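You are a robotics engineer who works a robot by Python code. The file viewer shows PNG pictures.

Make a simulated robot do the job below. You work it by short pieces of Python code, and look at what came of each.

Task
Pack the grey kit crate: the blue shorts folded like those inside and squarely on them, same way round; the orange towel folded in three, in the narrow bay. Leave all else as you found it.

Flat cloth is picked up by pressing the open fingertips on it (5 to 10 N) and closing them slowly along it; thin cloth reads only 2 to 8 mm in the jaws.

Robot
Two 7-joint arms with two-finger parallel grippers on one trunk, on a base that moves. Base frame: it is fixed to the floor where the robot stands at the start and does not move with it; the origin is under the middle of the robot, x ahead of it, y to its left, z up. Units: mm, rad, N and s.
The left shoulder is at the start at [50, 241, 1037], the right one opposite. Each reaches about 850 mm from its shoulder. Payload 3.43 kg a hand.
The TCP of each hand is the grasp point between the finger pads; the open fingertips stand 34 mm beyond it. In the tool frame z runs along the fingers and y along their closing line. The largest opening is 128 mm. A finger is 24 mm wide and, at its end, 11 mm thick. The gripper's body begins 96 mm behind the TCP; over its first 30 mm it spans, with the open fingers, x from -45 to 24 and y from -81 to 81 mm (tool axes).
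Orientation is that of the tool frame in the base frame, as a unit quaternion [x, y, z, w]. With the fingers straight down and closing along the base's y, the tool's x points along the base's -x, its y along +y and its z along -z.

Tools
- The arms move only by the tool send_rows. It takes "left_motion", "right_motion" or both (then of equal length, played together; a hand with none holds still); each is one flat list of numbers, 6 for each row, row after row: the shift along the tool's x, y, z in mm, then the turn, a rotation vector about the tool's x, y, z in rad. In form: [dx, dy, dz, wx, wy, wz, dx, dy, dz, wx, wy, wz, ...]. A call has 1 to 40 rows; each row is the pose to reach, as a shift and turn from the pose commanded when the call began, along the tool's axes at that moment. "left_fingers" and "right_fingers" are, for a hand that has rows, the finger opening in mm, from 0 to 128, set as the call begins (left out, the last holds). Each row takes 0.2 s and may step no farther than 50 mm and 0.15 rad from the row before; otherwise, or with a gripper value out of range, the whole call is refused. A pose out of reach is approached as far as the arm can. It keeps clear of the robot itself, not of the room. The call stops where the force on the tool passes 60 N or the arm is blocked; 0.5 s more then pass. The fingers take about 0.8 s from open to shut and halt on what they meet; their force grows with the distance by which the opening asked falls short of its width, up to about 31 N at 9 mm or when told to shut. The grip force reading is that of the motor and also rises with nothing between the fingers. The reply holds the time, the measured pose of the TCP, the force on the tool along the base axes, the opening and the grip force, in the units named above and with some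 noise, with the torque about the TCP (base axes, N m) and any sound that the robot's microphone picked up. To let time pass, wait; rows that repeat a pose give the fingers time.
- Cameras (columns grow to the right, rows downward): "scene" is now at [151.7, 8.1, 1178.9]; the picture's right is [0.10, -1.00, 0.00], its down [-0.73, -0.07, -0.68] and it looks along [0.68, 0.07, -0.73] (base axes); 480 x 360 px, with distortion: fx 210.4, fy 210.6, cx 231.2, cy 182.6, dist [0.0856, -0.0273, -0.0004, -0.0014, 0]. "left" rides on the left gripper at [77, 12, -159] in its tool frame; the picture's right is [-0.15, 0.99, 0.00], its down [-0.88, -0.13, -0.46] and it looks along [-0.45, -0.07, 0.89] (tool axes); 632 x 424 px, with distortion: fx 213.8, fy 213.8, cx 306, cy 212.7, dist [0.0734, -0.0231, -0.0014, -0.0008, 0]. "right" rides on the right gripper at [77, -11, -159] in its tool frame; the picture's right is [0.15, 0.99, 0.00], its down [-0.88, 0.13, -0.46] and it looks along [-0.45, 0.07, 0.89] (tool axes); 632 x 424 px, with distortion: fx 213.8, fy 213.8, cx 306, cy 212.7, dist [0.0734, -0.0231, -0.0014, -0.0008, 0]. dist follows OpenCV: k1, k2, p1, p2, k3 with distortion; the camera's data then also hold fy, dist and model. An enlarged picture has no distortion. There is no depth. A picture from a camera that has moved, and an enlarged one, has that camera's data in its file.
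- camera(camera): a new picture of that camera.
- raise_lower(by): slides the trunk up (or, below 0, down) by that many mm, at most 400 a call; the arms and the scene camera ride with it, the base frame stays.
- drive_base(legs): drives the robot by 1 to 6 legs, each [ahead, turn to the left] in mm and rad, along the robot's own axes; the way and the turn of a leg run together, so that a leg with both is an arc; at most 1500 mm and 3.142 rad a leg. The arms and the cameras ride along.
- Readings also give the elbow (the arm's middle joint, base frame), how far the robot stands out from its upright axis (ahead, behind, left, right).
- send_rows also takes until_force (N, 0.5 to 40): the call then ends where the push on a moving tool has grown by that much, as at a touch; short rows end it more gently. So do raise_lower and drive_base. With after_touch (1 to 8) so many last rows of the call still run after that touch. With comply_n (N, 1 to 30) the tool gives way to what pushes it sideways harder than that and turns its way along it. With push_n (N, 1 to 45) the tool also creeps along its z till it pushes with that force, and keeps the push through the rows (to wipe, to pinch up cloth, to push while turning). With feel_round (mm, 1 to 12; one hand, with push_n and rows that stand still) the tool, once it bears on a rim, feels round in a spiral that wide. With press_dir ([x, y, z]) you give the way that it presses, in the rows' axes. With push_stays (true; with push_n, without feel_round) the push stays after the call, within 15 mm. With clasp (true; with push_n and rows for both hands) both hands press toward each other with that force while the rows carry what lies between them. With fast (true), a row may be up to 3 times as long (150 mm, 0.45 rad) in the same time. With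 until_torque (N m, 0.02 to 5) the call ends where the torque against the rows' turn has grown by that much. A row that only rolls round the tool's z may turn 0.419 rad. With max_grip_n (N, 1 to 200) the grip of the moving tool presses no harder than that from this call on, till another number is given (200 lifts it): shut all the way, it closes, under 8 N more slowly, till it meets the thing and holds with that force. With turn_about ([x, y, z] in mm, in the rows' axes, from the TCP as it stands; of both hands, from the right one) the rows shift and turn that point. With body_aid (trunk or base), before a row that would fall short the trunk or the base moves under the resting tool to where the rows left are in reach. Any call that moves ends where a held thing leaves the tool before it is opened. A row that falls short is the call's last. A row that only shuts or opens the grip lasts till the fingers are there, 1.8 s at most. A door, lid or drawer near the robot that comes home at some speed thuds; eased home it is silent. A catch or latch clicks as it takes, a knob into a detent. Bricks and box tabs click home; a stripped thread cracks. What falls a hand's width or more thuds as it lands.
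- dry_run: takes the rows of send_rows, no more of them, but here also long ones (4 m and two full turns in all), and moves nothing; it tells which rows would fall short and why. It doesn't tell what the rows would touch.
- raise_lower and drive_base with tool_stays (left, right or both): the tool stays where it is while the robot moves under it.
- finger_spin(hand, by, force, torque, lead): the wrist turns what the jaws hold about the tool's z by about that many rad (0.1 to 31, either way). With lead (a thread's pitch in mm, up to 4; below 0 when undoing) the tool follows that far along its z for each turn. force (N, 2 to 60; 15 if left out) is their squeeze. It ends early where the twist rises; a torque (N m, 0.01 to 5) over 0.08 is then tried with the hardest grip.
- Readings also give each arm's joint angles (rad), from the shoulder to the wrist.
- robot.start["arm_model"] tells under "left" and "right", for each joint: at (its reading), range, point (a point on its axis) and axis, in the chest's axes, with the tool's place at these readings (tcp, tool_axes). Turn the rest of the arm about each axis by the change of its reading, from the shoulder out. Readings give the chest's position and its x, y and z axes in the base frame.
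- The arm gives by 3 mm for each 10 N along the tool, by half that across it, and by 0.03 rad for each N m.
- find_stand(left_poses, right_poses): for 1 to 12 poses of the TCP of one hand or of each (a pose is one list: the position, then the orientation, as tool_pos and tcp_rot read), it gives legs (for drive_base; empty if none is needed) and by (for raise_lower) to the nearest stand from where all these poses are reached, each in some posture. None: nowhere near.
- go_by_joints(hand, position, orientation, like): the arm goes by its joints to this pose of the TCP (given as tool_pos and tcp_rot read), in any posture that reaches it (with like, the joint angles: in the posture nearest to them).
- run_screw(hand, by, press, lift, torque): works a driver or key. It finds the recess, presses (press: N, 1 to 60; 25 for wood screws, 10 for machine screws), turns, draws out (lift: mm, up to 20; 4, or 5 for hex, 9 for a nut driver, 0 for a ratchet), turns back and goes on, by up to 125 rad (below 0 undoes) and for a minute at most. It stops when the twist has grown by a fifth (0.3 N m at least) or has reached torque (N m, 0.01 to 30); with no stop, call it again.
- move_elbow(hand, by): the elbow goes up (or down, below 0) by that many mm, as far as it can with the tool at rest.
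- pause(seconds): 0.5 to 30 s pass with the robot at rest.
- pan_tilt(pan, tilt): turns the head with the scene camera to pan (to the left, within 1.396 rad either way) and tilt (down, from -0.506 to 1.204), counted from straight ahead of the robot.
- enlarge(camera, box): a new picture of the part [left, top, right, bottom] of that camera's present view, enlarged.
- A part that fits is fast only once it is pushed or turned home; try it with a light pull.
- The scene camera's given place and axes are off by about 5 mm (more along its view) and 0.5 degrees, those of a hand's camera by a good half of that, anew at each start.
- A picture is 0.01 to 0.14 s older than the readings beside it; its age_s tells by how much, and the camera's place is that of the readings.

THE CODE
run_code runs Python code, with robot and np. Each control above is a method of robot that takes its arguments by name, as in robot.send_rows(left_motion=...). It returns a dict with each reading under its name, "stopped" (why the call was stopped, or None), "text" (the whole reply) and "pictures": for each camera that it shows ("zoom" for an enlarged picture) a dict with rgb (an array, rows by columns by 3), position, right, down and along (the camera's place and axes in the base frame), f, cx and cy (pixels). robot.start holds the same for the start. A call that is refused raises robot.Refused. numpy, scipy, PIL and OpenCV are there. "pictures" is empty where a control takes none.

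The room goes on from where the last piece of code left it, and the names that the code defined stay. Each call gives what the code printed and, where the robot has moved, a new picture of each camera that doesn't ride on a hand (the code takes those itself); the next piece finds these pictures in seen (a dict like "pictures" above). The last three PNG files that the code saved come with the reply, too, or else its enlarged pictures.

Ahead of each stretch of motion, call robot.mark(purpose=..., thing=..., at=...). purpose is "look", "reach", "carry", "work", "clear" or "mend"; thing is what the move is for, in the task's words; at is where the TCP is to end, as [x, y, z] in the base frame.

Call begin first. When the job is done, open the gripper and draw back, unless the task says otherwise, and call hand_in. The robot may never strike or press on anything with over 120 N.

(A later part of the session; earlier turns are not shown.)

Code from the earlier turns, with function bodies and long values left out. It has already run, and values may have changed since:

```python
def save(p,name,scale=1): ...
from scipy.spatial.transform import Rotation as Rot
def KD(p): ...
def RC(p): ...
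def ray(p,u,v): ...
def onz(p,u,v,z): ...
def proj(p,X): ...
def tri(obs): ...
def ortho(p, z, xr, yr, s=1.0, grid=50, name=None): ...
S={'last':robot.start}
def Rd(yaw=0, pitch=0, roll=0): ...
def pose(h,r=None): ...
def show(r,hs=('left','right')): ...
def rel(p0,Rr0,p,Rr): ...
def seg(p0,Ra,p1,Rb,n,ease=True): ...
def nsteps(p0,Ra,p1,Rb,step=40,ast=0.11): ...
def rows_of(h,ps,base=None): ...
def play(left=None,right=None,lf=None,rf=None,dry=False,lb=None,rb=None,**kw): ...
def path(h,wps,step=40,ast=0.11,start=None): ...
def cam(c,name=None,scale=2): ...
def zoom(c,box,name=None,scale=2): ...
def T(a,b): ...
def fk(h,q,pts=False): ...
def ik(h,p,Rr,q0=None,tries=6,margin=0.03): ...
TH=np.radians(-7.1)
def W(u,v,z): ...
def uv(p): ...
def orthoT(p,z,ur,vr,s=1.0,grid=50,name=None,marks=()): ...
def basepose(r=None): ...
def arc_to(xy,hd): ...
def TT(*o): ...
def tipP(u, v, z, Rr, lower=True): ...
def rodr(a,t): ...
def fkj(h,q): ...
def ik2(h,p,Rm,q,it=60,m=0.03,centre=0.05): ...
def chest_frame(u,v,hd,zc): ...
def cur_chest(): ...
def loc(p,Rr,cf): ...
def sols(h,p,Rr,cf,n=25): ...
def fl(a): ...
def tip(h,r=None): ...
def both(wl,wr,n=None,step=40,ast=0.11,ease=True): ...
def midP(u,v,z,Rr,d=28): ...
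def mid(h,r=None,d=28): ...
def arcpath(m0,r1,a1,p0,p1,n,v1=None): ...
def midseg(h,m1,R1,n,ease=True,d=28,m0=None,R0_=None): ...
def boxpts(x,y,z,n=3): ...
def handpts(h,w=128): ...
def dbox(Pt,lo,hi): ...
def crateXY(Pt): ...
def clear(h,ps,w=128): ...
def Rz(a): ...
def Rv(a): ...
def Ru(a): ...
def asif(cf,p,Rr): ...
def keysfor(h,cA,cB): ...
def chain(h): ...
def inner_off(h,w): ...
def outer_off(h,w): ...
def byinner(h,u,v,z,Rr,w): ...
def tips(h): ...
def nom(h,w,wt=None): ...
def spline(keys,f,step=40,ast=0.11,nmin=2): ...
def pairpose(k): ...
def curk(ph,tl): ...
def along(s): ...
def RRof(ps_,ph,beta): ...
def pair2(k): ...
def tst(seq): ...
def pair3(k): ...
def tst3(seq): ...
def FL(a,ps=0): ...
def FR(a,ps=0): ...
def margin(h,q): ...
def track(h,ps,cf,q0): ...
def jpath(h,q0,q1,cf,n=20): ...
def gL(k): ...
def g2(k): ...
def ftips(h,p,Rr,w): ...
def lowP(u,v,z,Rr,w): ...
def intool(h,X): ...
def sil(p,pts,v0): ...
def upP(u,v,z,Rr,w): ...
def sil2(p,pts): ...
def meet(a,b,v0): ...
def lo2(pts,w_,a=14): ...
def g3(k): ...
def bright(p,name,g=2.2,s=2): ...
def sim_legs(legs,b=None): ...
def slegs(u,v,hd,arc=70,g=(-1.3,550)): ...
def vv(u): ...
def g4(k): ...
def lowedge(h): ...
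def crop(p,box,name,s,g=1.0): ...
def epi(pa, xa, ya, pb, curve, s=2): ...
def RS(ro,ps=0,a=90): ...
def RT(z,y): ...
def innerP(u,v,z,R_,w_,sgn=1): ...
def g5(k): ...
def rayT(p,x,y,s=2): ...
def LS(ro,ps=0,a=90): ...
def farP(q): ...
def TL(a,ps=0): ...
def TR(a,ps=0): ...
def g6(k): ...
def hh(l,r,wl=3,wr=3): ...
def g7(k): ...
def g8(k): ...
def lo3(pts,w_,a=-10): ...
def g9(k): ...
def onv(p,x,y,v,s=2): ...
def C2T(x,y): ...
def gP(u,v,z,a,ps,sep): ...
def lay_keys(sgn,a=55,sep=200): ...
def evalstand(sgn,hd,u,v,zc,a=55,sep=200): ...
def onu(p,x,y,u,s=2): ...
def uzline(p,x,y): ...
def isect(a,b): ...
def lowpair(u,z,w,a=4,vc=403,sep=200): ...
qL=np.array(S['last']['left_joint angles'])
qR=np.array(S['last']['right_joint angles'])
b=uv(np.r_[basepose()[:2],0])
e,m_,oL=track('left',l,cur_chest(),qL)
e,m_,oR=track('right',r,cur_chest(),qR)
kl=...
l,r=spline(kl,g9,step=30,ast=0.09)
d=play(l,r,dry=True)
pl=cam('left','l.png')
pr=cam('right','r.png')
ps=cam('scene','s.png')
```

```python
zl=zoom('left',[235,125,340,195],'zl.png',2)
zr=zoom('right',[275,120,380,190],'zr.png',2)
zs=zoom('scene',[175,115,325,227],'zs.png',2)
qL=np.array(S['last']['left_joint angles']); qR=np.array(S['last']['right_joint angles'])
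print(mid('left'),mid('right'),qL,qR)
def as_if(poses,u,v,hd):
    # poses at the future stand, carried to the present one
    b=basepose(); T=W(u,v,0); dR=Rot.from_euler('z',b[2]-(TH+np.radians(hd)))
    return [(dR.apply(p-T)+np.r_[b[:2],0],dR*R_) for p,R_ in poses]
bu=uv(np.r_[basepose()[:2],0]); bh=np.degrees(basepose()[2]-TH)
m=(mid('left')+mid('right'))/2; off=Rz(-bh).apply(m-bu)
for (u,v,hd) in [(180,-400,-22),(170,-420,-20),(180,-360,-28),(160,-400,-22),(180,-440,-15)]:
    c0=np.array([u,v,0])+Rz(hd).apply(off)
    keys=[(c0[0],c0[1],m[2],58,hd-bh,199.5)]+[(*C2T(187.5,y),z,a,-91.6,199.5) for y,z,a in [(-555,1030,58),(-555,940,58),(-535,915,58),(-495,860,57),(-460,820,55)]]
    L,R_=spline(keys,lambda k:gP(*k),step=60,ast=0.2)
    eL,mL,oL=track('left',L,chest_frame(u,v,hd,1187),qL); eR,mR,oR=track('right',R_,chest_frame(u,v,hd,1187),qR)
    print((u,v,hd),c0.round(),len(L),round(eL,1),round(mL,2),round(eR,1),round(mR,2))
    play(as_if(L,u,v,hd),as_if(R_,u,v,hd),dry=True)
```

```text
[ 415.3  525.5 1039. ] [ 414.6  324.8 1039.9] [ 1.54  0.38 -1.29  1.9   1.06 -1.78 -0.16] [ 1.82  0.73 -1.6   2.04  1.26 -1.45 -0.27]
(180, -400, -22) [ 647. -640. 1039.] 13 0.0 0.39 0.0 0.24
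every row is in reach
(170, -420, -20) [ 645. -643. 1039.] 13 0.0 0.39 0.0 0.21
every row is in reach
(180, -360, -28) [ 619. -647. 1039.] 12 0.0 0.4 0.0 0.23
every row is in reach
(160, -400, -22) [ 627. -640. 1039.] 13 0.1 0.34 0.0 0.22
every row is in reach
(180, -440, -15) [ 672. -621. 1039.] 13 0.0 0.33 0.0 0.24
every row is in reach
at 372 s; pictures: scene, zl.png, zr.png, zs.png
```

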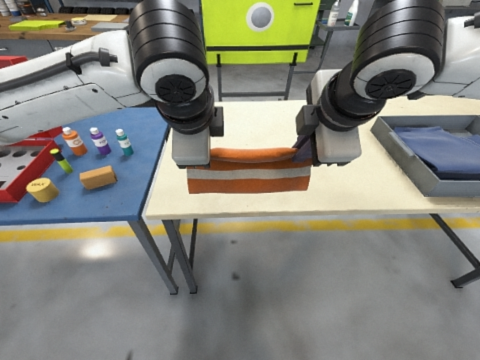

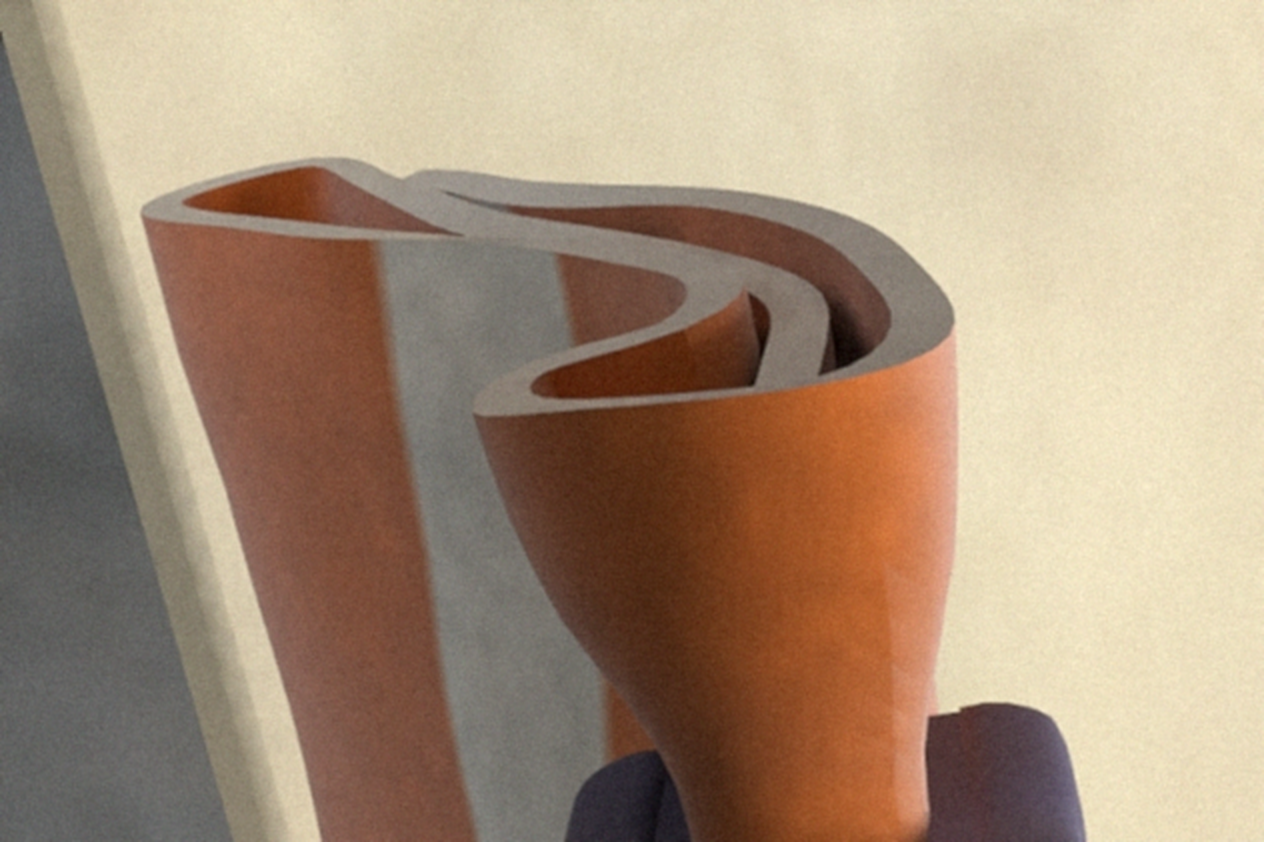

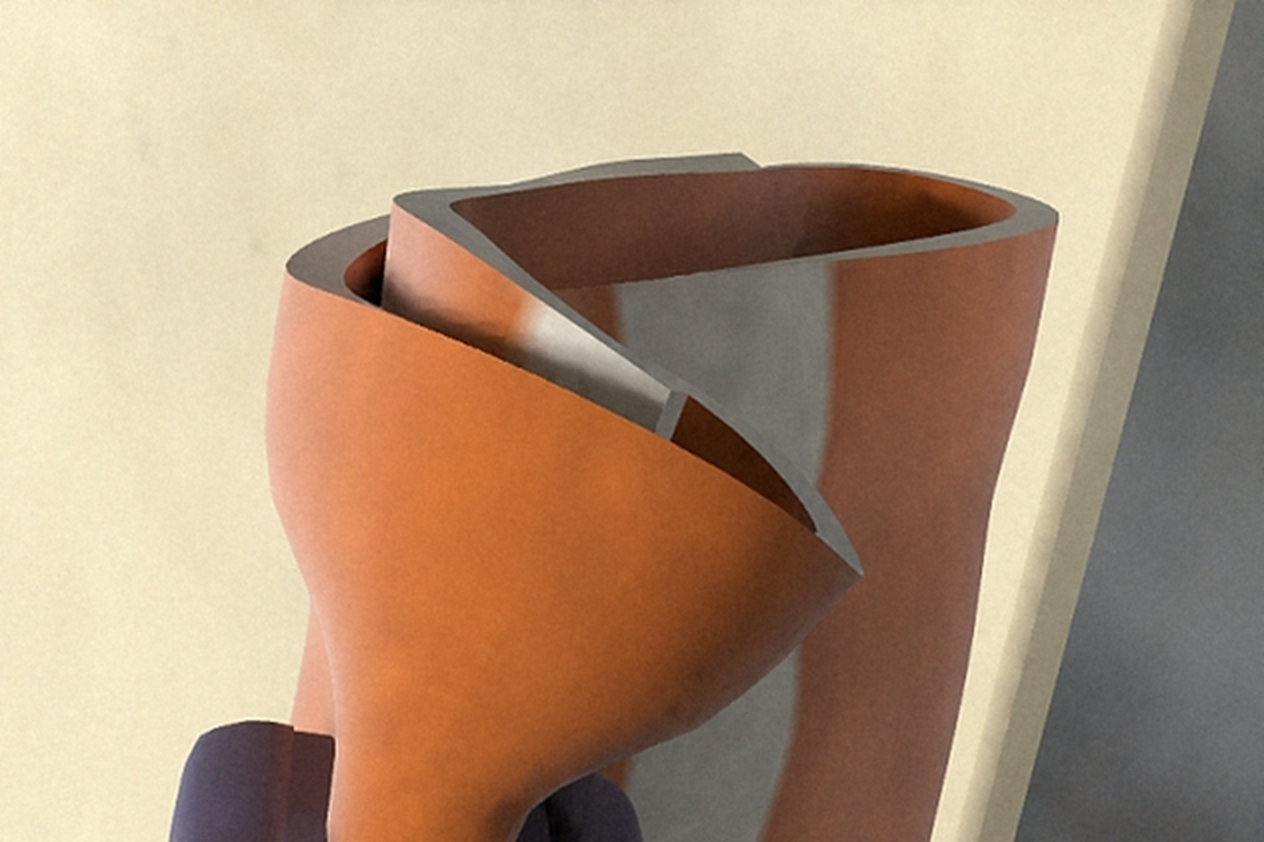

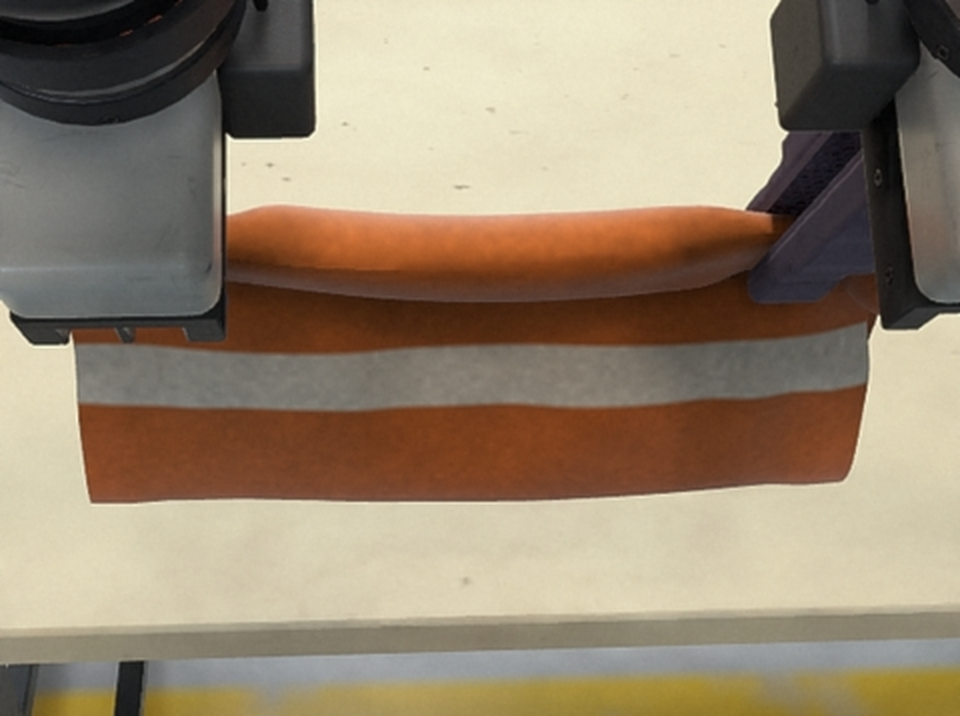

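```python
print('bottom L',TT((zl,143,213,2),(zs,92,502,2)))
print('bottom R',TT((zr,1057,215,2),(zs,845,480,2)))
legs=slegs(175,-405,-22,arc=100,g=(-1.3,750)); print(legs)
b=basepose(); pts=[]
for i,(s,t) in enumerate(legs):
    for f in np.linspace(0.25,1,4):
        q=sim_legs(legs[:i]+[[s*f,t*f]]); P_=uv(np.r_[q[:2],0]); hd=np.degrees(q[2]-TH)
        cs=[(P_+Rz(hd).apply([a,c,0]))[:2].round() for a,c in [(300,320),(300,-320),(-280,320)]]
        print(P_[:2].round(),round(hd),cs,(P_+Rz(hd).apply(off))[:2].round())
```

```text
bottom L (array([403.9, 573. , 931.3]), [4.2, 4.2])
bottom R (array([409.3, 276.6, 926.6]), [1.3, 1.3])
[[100.0, -1.3510453186559859], [771.447380779472, 0.0], [100.0, 0.9921545063256361]]
[-82. 481.] -21 [array([312., 673.]), array([85., 75.]), array([-230.,  879.])] [390. 251.]
[-60. 468.] -40 [array([375., 519.]), array([-37.,  30.]), array([-68., 893.])] [309.  95.]
[-44. 449.] -59 [array([384., 353.]), array([-168.,   28.]), array([ 89., 853.])] [180. -25.]
[-35. 426.] -79 [array([337., 193.]), array([-291.,   70.]), array([224., 762.])] [ 19. -96.]
[  2. 237.] -79 [array([374.,   4.]), array([-254., -120.]), array([262., 573.])] [  57. -285.]
[39. 47.] -79 [array([ 411., -185.]), array([-217., -309.]), array([299., 384.])] [  94. -474.]
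[  77. -142.] -79 [array([ 449., -374.]), array([-179., -498.]), array([336., 195.])] [ 131. -663.]
[ 114. -331.] -79 [array([ 486., -563.]), array([-142., -687.]), array([374.,   6.])] [ 169. -853.]
[ 122. -355.] -65 [array([ 539., -489.]), array([ -39., -763.]), array([291.,  35.])] [ 303. -847.]
[ 135. -376.] -50 [array([ 573., -403.]), array([  80., -811.]), array([203.,  44.])] [ 431. -809.]
[ 153. -393.] -36 [array([ 584., -312.]), array([ 206., -828.]), array([116.,  31.])] [ 547. -740.]
[ 175. -405.] -22 [array([ 573., -221.]), array([ 333., -814.]), array([35., -3.])] [ 642. -645.]
at 372 s; pictures: none, as the robot has not moved
```

```python
for n,a in [('right wheel',((pl,185,460,2),(pr,1140,310,2))),('left wheel',((pl,45,240,2),(pr,1003,500,2)))]:
    for p,x,y,s in a:
        X=uv(onz(p,x/2,y/2,85)); print(n,Rz(-bh).apply(X-bu).round())
for n,p,x,y in [('knee R',pr,1108,412),('knee L',pr,995,555)]:
    for z in (300,500): print(n,z,Rz(-bh).apply(uv(onz(p,x/2,y/2,z))-bu).round())
```

```text
right wheel [  75. -219.   85.]
right wheel [  80. -188.   85.]
left wheel [ 82. 182.  85.]
left wheel [ 76. 210.  85.]
knee R 300 [108. -57. 300.]
knee R 500 [181. -94. 500.]
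knee L 300 [109. 228. 300.]
knee L 500 [181. 128. 500.]
at 372 s; pictures: none, as the robot has not moved
```

```python
robot.mark(purpose='carry',thing='orange towel',at=[float(x) for x in W(560,-600,845)])
show(robot.drive_base(legs=legs))
bu=uv(np.r_[basepose()[:2],0]); bh=np.degrees(basepose()[2]-TH); print(bu,bh,mid('left'),mid('right'))
pl=cam('left','l.png'); pr=cam('right','r.png'); ps=cam('scene','s.png')
```

```text
t 382.5 stopped None
  left [597.2, -620.8, 1063.1] [0.822, 0.5, 0.143, 0.235] F [0.8, 1.5, -0.7] w 10.5 g 29.2 elb [595.0, -295.0, 1184.0]
  right [504.9, -798.4, 1064.3] [-0.496, 0.823, -0.235, 0.145] F [-2.4, 0.8, 0.7] w 9.4 g 30.8 elb [170.0, -941.0, 1247.0]
[ 180.3 -403.9    0. ] -21.891664433619656 [ 683.2 -547.4 1039.3] [ 613.7 -735.  1040.6]
at 383 s; pictures: scene, l.png, r.png, s.png
```

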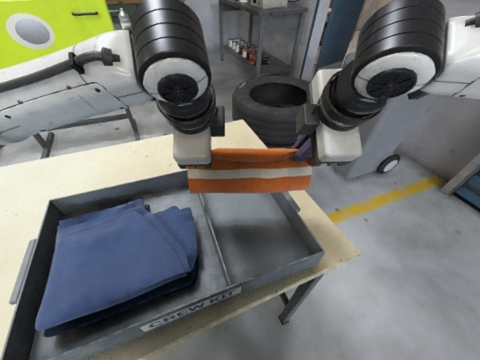

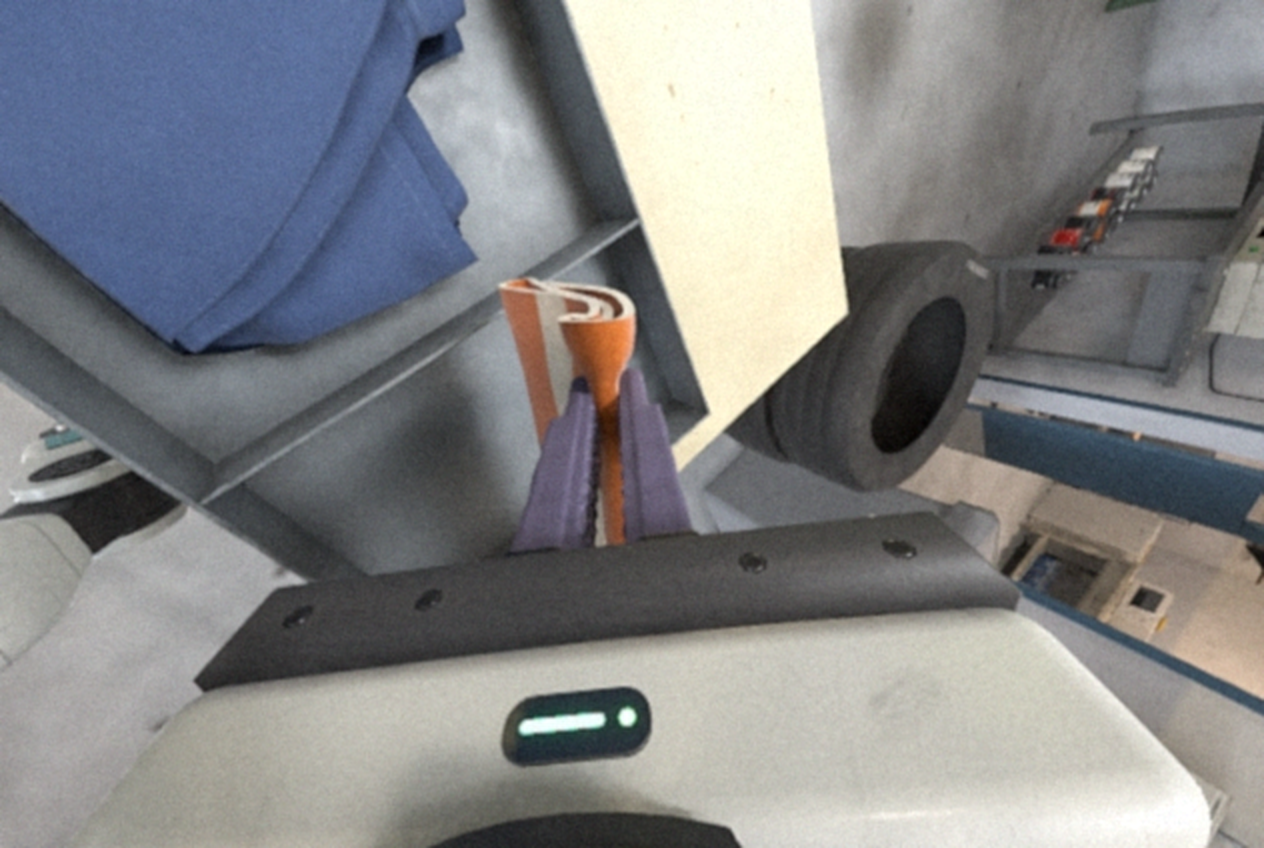

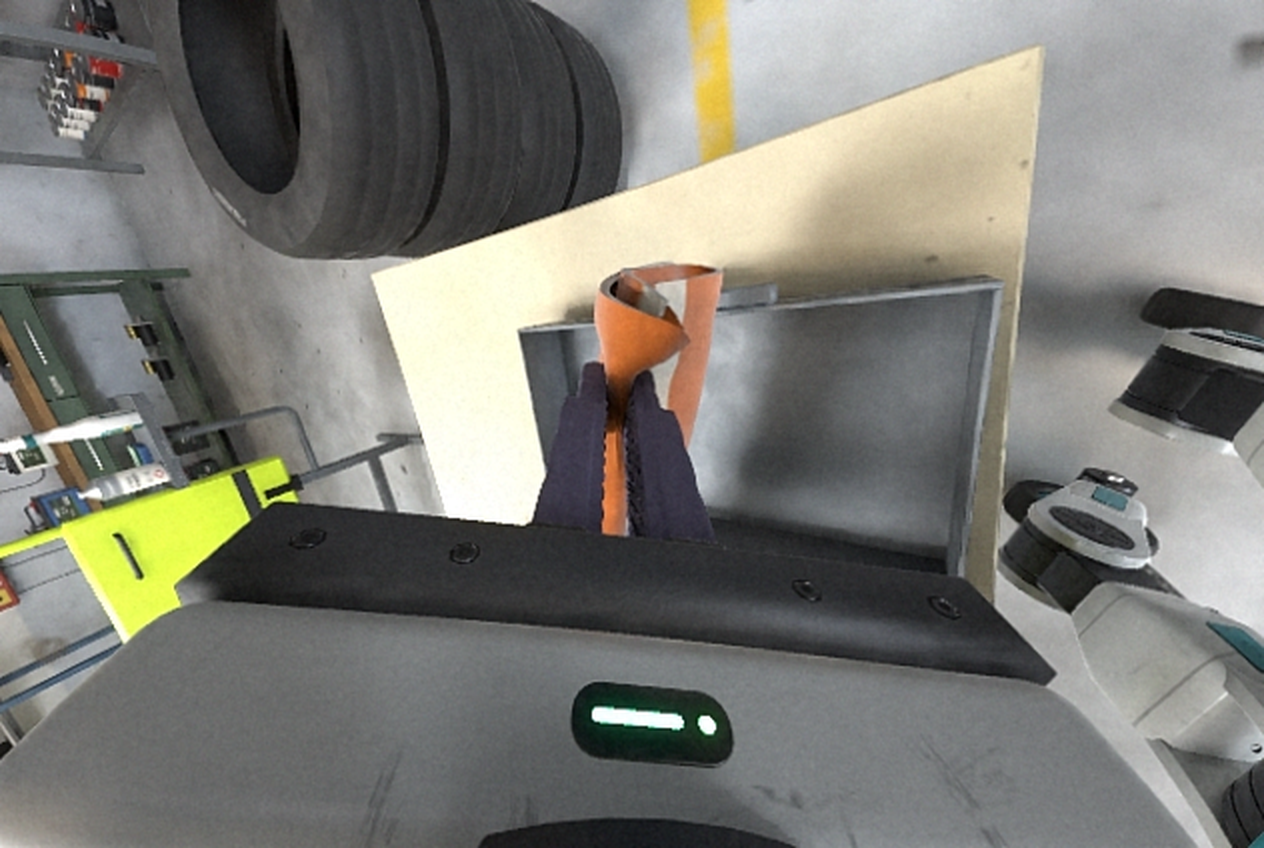

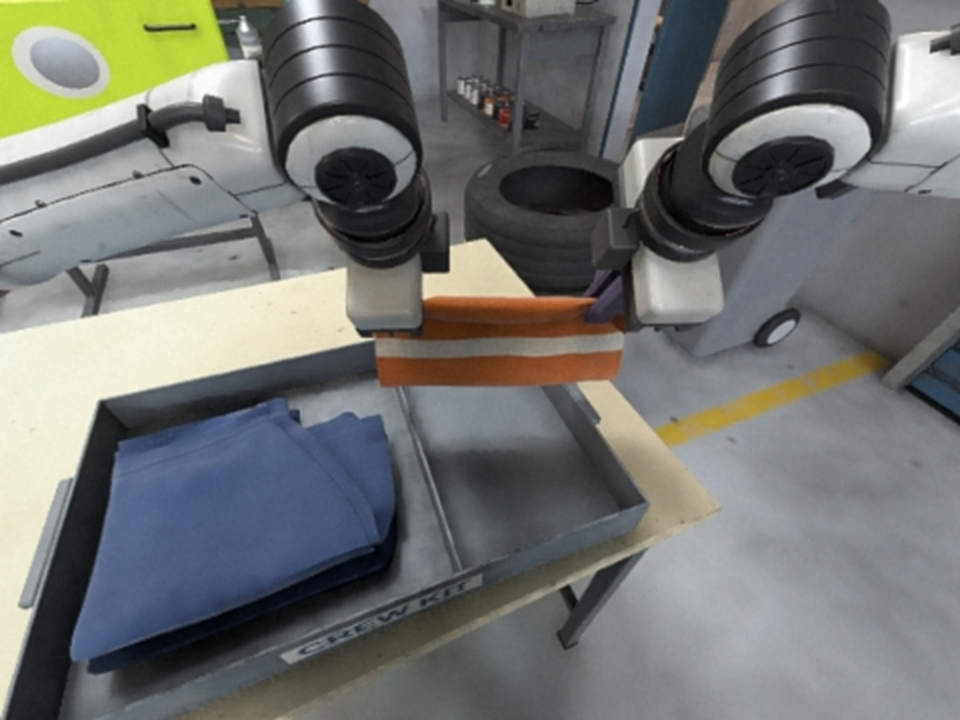

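```python
zl=zoom('left',[235,125,340,195],'zl.png',2)
zr=zoom('right',[275,120,380,190],'zr.png',2)
zs=zoom('scene',[175,115,325,227],'zs.png',2)
print('near div',TT((pl,199,503,2),(ps,459,572,2)))
print('far div',uv(onz(pl,640/2,222/2,869)))
print('far right',TT((pl,709,413,2),(pr,519,329,2)))
print('near right',TT((pr,1002,282,2),(ps,648,504,2)))
for n,p,x,y in [('near div',pl,199,503),('far right',pl,709,413),('far right',pr,519,329),('near right',pr,1002,282),('near right',ps,648,504),('near div',ps,459,572)]:
    print(n,uv(onz(p,x/2,y/2,869)))
print('bottom L',TT((zl,143,213,2),(zs,92,502,2)))
```

```text
near div (array([ 470. , -521.9,  862.1]), [5.3, 5.3])
far div [ 840.5 -542.3  869. ]
far right (array([ 833.2, -761.4,  868.9]), [0.8, 0.8])
near right (array([ 458. , -746.7,  862.9]), [1.1, 1.1])
near div [ 473.6 -525.6  869. ]
far right [ 832.3 -760.6  869. ]
far right [ 834.3 -761.6  869. ]
near right [ 459.8 -746.7  869. ]
near right [ 455.3 -743.6  869. ]
near div [ 466.7 -515.8  869. ]
bottom L (array([ 687.9, -498.2,  932.2]), [4.1, 4.1])
at 383 s; pictures: zl.png, zr.png, zs.png
```

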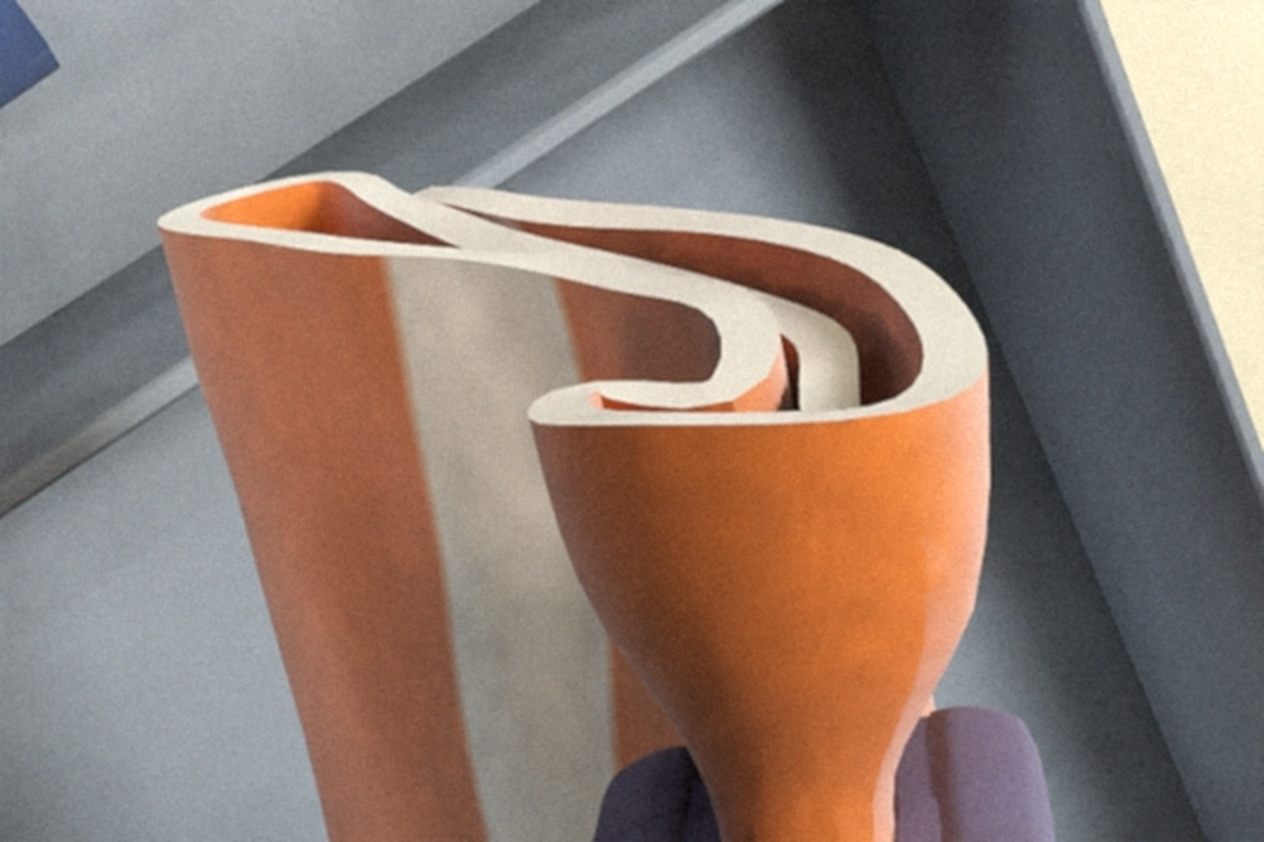

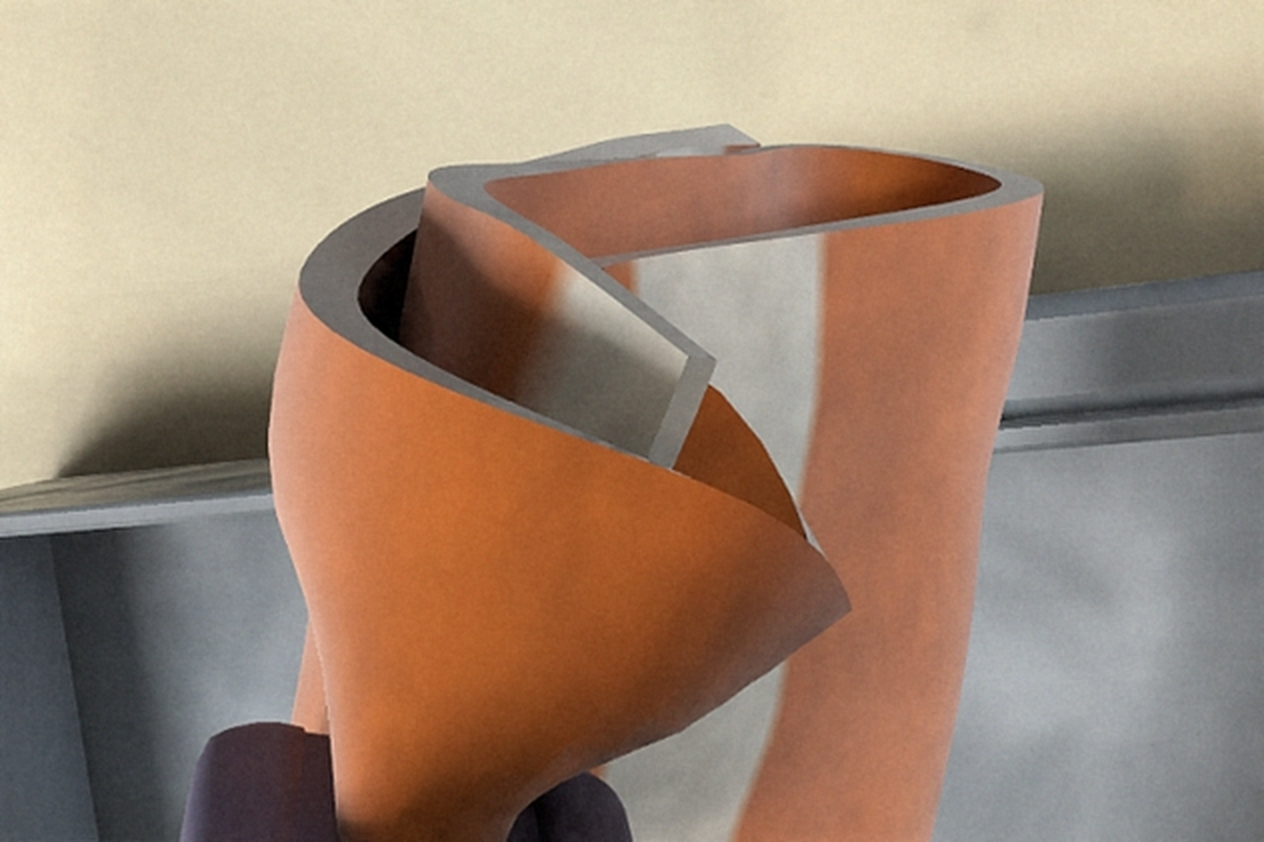

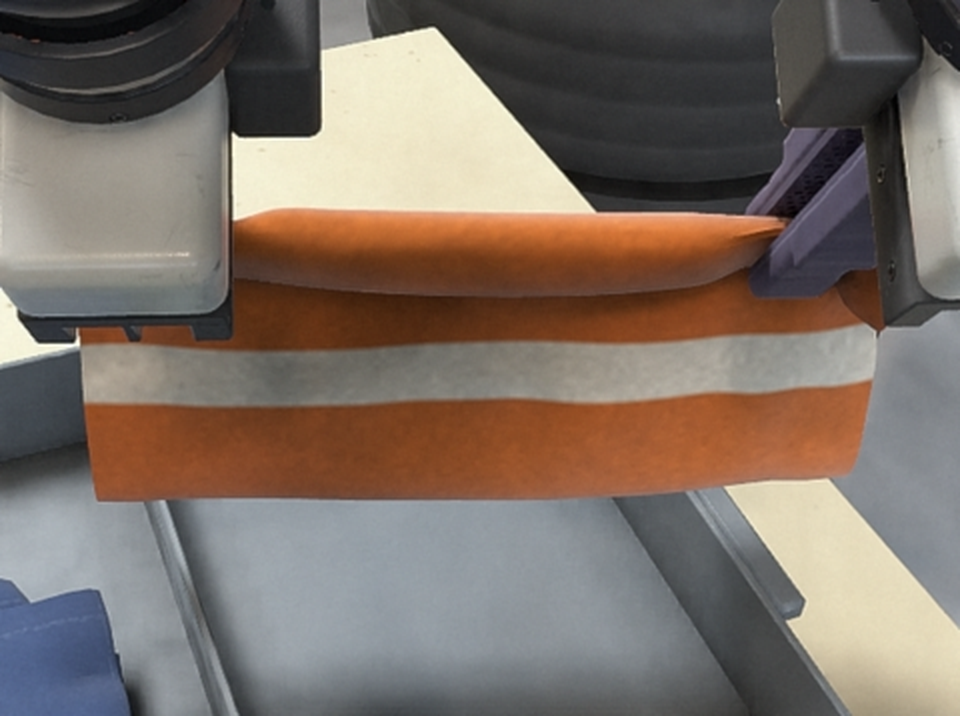

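```python
BO=np.array([651,-642.5]); BA=-2.3
def B2T(x,y): return BO+Rz(BA).apply([x,y,0])[:2]
def T2B(P_): return np.r_[Rz(-BA).apply([P_[0]-BO[0],P_[1]-BO[1],0])[:2],P_[2]]
def gB(k):
    x,y,z,a,ps,sep=k; return gP(*B2T(x,y),z,a,BA+ps,sep)
# fresh crate model for the clearance test
CO=np.array([487.,-138.]); CA=np.radians(BA)
print(crateXY(np.array([[472,-524,869],[840,-541,869],[833,-761,869],[459,-747,869.]])).round())
WALLS=[((0,-612,800),(5,0,871)),((370,-612,800),(375,0,871)),((0,-5,800),(375,0,871)),((0,-393,800),(375,-386,871)),((0,-612,800),(375,-606,871))]
m=T2B((mid('left')+mid('right'))/2); dd=mid('left')-mid('right'); ps0=np.degrees(np.arctan2(-dd[0],dd[1]))-BA; print(m,ps0)
keys=[(m[0],m[1],m[2],58,ps0,200),(0,-30,1030,58,-55,200),(0,-62,1008,58,-84,200),(0,-72,985,58,-90,200),(0,-76,962,58,-90,200)]
l,r=spline(keys,gB,step=30,ast=0.085)
d=play(l,r,dry=True); print(len(l),min(hh(l,r,10,10))); clear('left',l,10); clear('right',r,10)
assert 'every row' in d['text']
play(l,r)
pl=cam('left','l.png'); pr=cam('right','r.png'); ps=cam('scene','s.png')
print(T2B(mid('left')),T2B(mid('right')))
```

```text
[[   1. -386.  869.]
 [ 369. -389.  869.]
 [ 371. -609.  869.]
 [  -4. -610.  869.]]
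[  -2.6     1.2  1039.95] -18.0281102489339
every row is in reach
18 64
left clear (table,crate) {'cam': (308, 237), 'body': (224, 160), 'wrist': (302, 234), 'fing': (148, 89)}
right clear (table,crate) {'cam': (307, 236), 'body': (224, 160), 'wrist': (302, 234), 'fing': (148, 89)}
t 386.9 stopped None
  left [655.2, -794.7, 985.7] [0.958, -0.074, -0.022, 0.275] F [-1.9, 2.0, 2.6] w 9.4 g 26.1 elb [551.0, -400.0, 1149.0]
  right [458.2, -761.7, 985.4] [0.077, 0.958, -0.276, -0.02] F [0.1, 2.9, 1.4] w 9.2 g 31.3 elb [284.0, -849.0, 1278.0]
   ["left joints allow a turn about the tool's z of: [0.873, -5.061]", "right joints allow a turn about the tool's z of: [1.92, -4.014]"]
[100.03 -76.05 962.  ] [-99.64 -75.66 961.7 ]
at 388 s; pictures: scene, l.png, r.png, s.png
```

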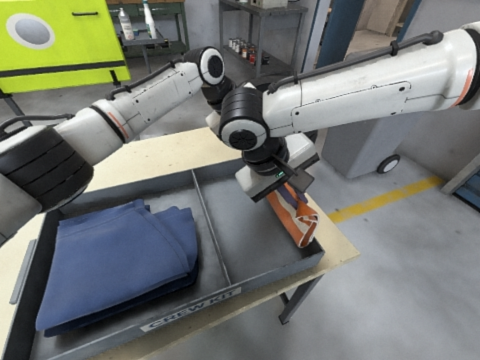

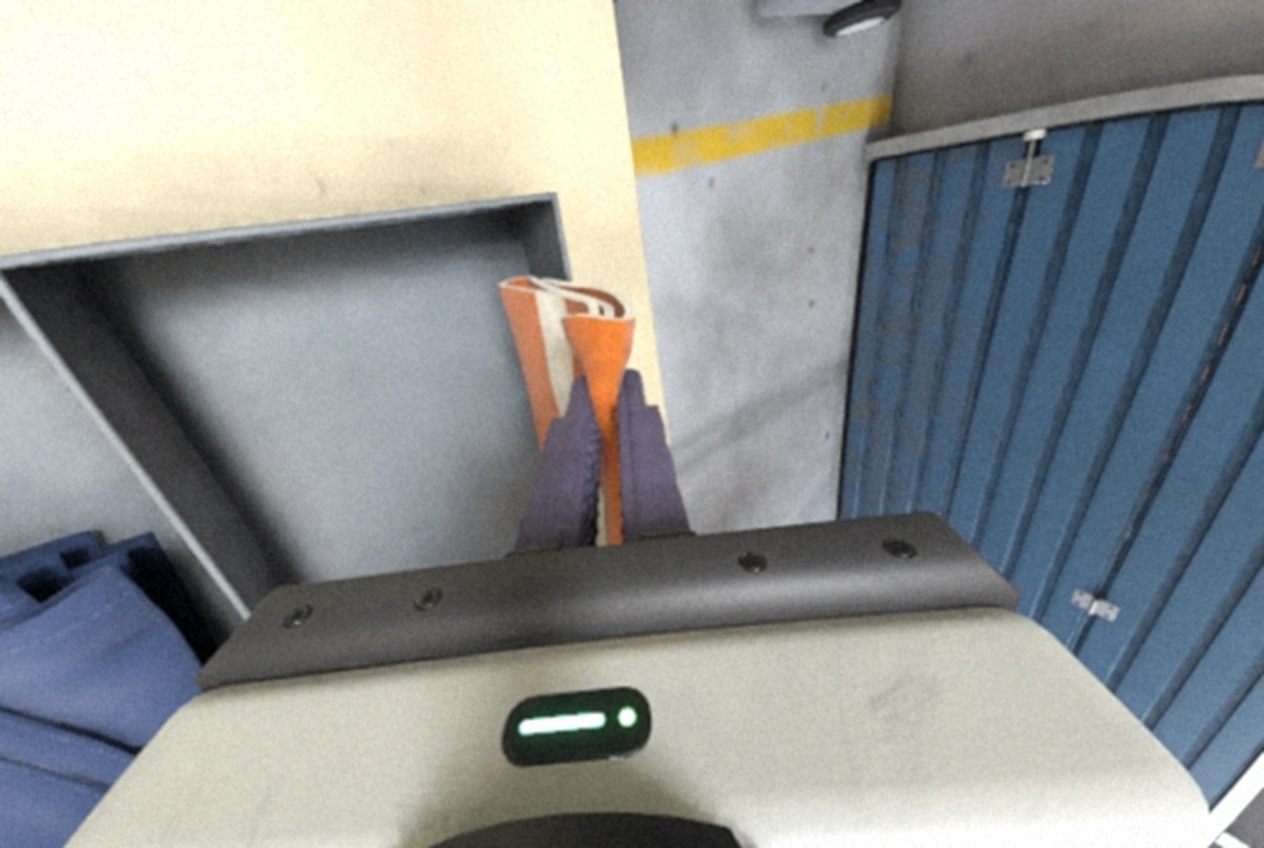

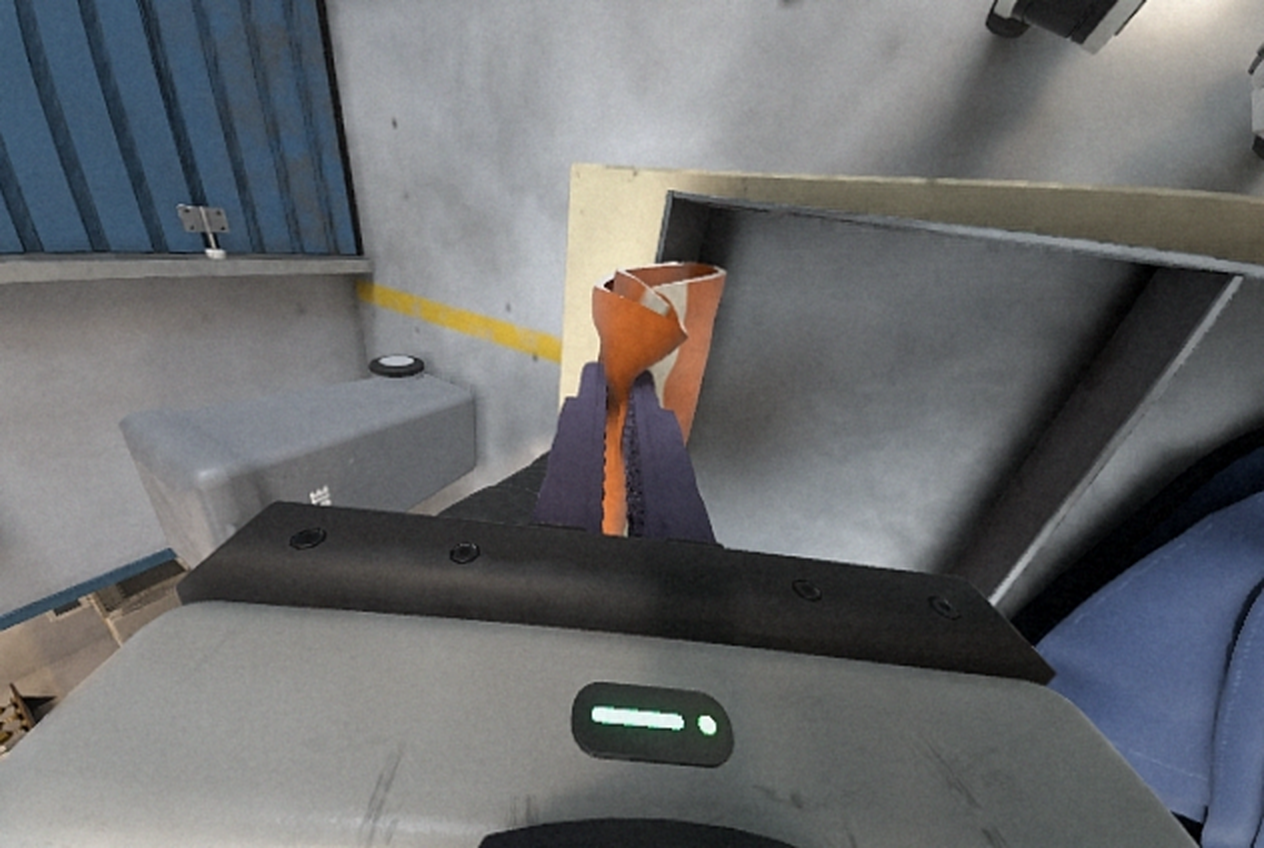

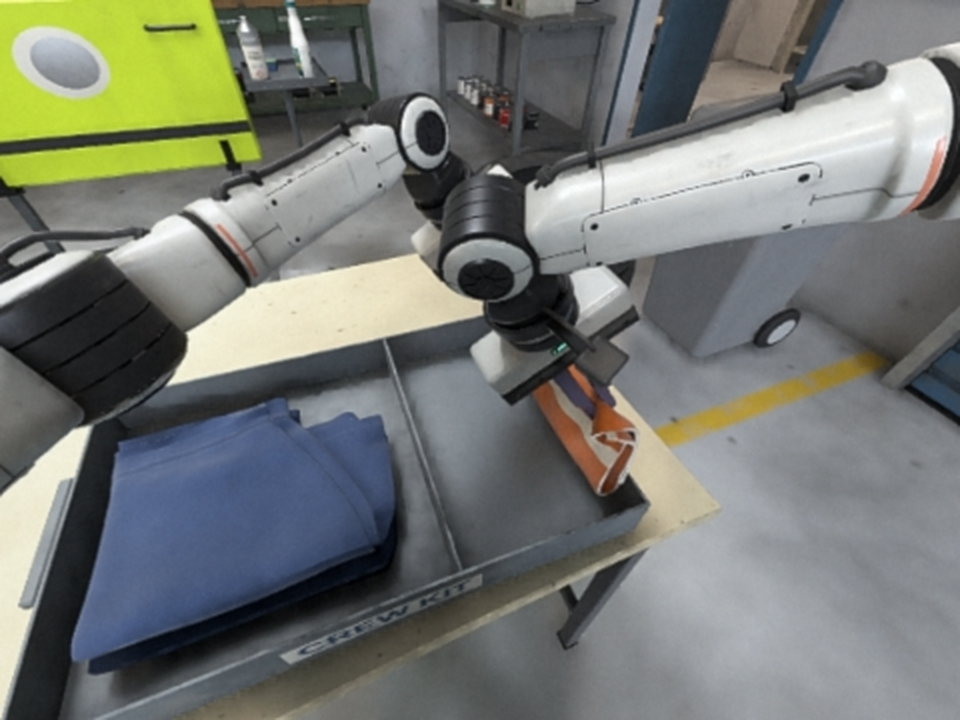

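```python
zs=zoom('scene',[260,180,360,275],'zs.png',2)
zr=zoom('right',[275,85,410,175],'zr.png',2)
for n,p,x,y in [('far right',pl,555,193),('far div',pl,3,270),('near right',pr,668,191),('near div',pr,1238,277)]:
    print(n,T2B(uv(onz(p,x/2,y/2,869))).round(1))
X,e=TT((pr,725,272,2),(ps,600,495,2)); print(T2B(X),e)
print(T2B(uv(onz(pl,500/2,286/2,853))))
```

```text
far right [ 187.2 -109.8  869. ]
far div [183.7 109.  869. ]
near right [-186.3 -110.7  869. ]
near div [-182.7  115.   869. ]
[-148.91  -80.04  831.2 ] [3.0, 3.0]
[143.1  -69.41 853.  ]
at 388 s; pictures: zs.png, zr.png
```

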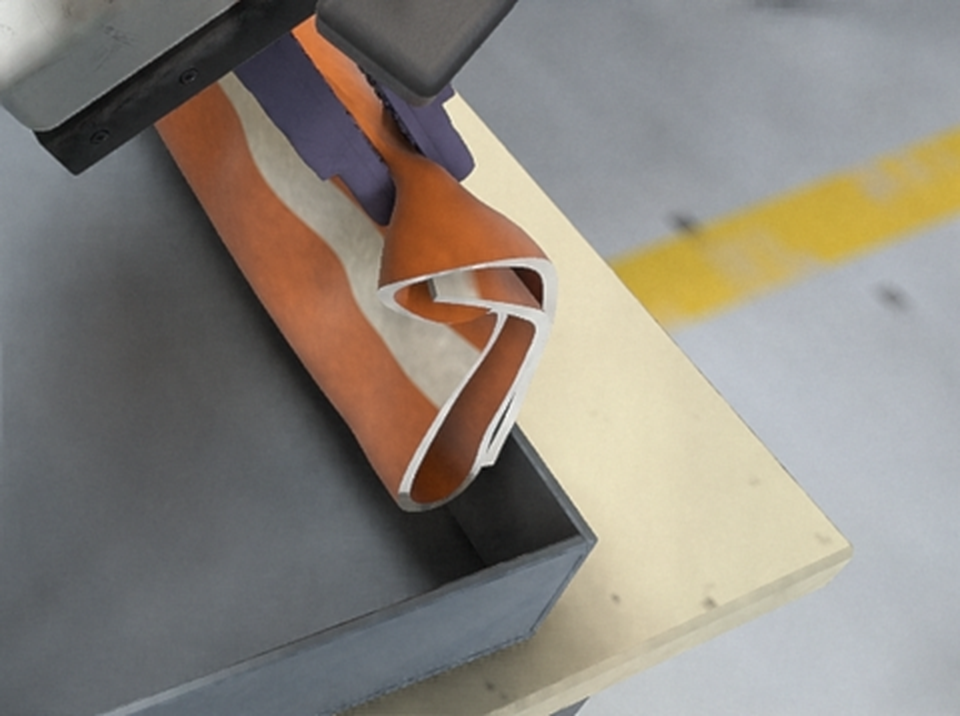

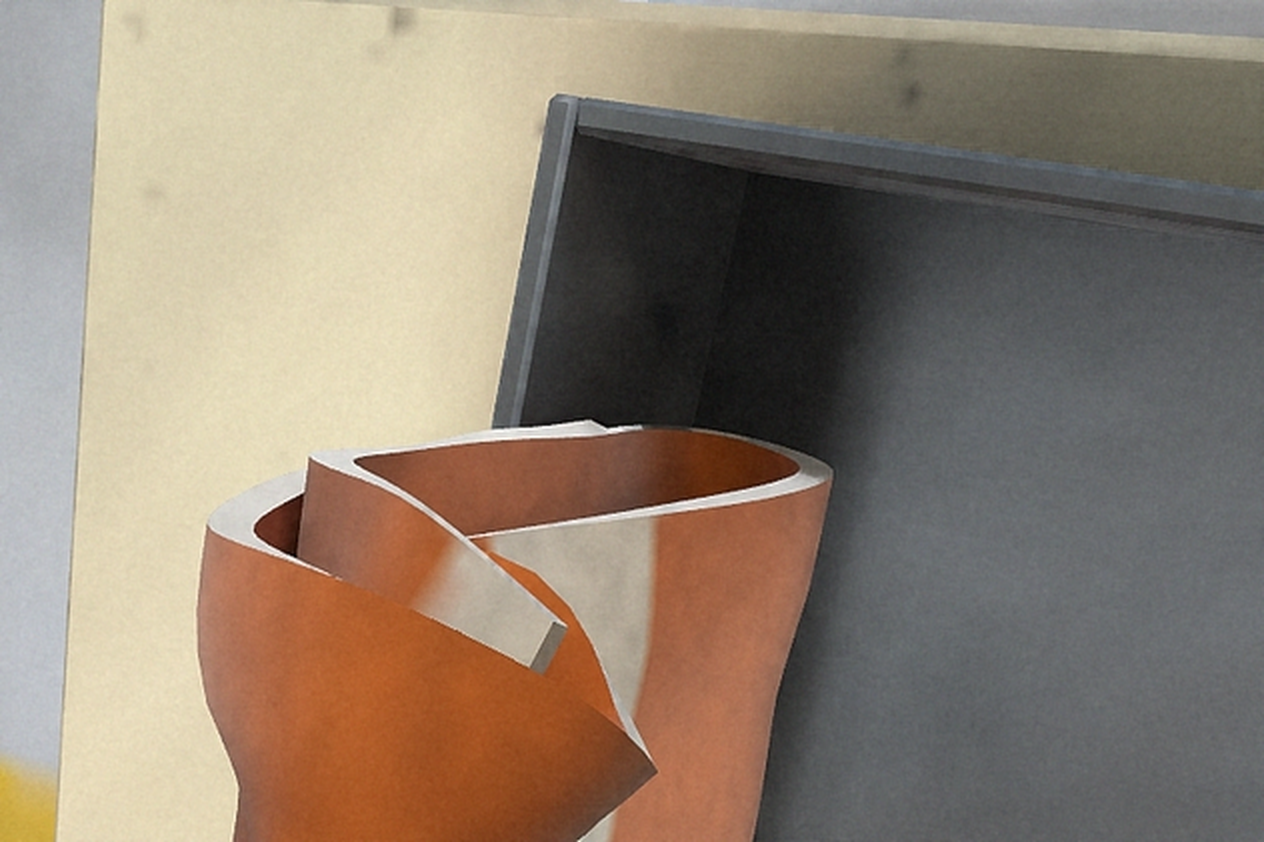

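```python
def onx(p,x,y,x0,s=2):
    o,d=rayT(p,x,y,s); o2=T2B(o); d2=T2B(o+d)-o2; return o2+d2*(x0-o2[0])/d2[0]
X,e=TT((zr,591,421,2),(zs,494,464,2)); print('hem B',T2B(X),e)
X,e=TT((zr,560,625,2),(zs,437,301,2)); print('hem A',T2B(X),e)
X,e=TT((zr,656,771,2),(zs,379,291,2)); print('apex B',T2B(X),e)
for n,x,y in [('loop low',420,511),('loop in',400,497),('loop out',470,485),('hemB',494,464),('shoulder',555,275),('corner',597,541)]:
    print(n,onx(zs,x,y,-152).round(1))
print(T2B(uv(onz(zs,597/2,541/2,869))))
```

```text
hem B [-149.18 -110.58  842.6 ] [2.1, 2.1]
hem A [-143.05  -61.39  953.8 ] [1.9, 1.9]
apex B [-131.97  -50.74  949.3 ] [1.9, 1.9]
loop low [-152.   -86.   831.1]
loop in [-152.   -73.7  848.6]
loop out [-152.  -103.4  837.9]
hemB [-152.  -109.6  848.2]
shoulder [-152.   -93.2  962.9]
corner [-152.  -191.4  738. ]
[-192.45 -112.21  869.  ]
at 388 s; pictures: none, as the robot has not moved
```

```python
keys=[(0,y,z,a,-90,200) for y,z,a in [(-76,962,58),(-75,934,58),(-68,921,58),(-50,915,58),(-24,904,58),(3,881,58),(22,853,59),(33,832,60)]]
l,r=spline(keys,gB,step=17,ast=0.085)
d=play(l,r,dry=True); print(len(l)); clear('left',l,10); clear('right',r,10); clear('left',l[-1:],30); clear('right',r[-1:],30)
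assert 'every row' in d['text']
play(l,r)
print(T2B(mid('left')),T2B(mid('right')))
pl=cam('left','l.png'); pr=cam('right','r.png'); zs=zoom('scene',[200,160,350,300],'zs.png',2)
```

```text
every row is in reach
13
left clear (table,crate) {'cam': (181, 110), 'body': (99, 52), 'wrist': (177, 120), 'fing': (19, 20)}
right clear (table,crate) {'cam': (181, 110), 'body': (99, 52), 'wrist': (177, 120), 'fing': (19, 20)}
left clear (table,crate) {'cam': (181, 110), 'body': (99, 52), 'wrist': (177, 120), 'fing': (14, 11)}
right clear (table,crate) {'cam': (181, 110), 'body': (99, 52), 'wrist': (177, 120), 'fing': (14, 11)}
t 391.0 stopped None
  left [674.1, -688.3, 856.3] [0.962, -0.084, -0.022, 0.259] F [-1.6, -0.2, 0.9] w 9.4 g 26.3 elb [573.0, -297.0, 1072.0]
  right [476.0, -655.7, 857.2] [0.081, 0.963, -0.256, -0.021] F [-0.1, 1.2, 0.8] w 9.2 g 30.9 elb [347.0, -766.0, 1194.0]
   ["left joints allow a turn about the tool's z of: [0.698, -5.236]", "right joints allow a turn about the tool's z of: [1.745, -4.189]"]
[101.06  32.88 832.1 ] [-99.6   32.83 832.9 ]
at 391 s; pictures: scene, l.png, r.png, zs.png
```

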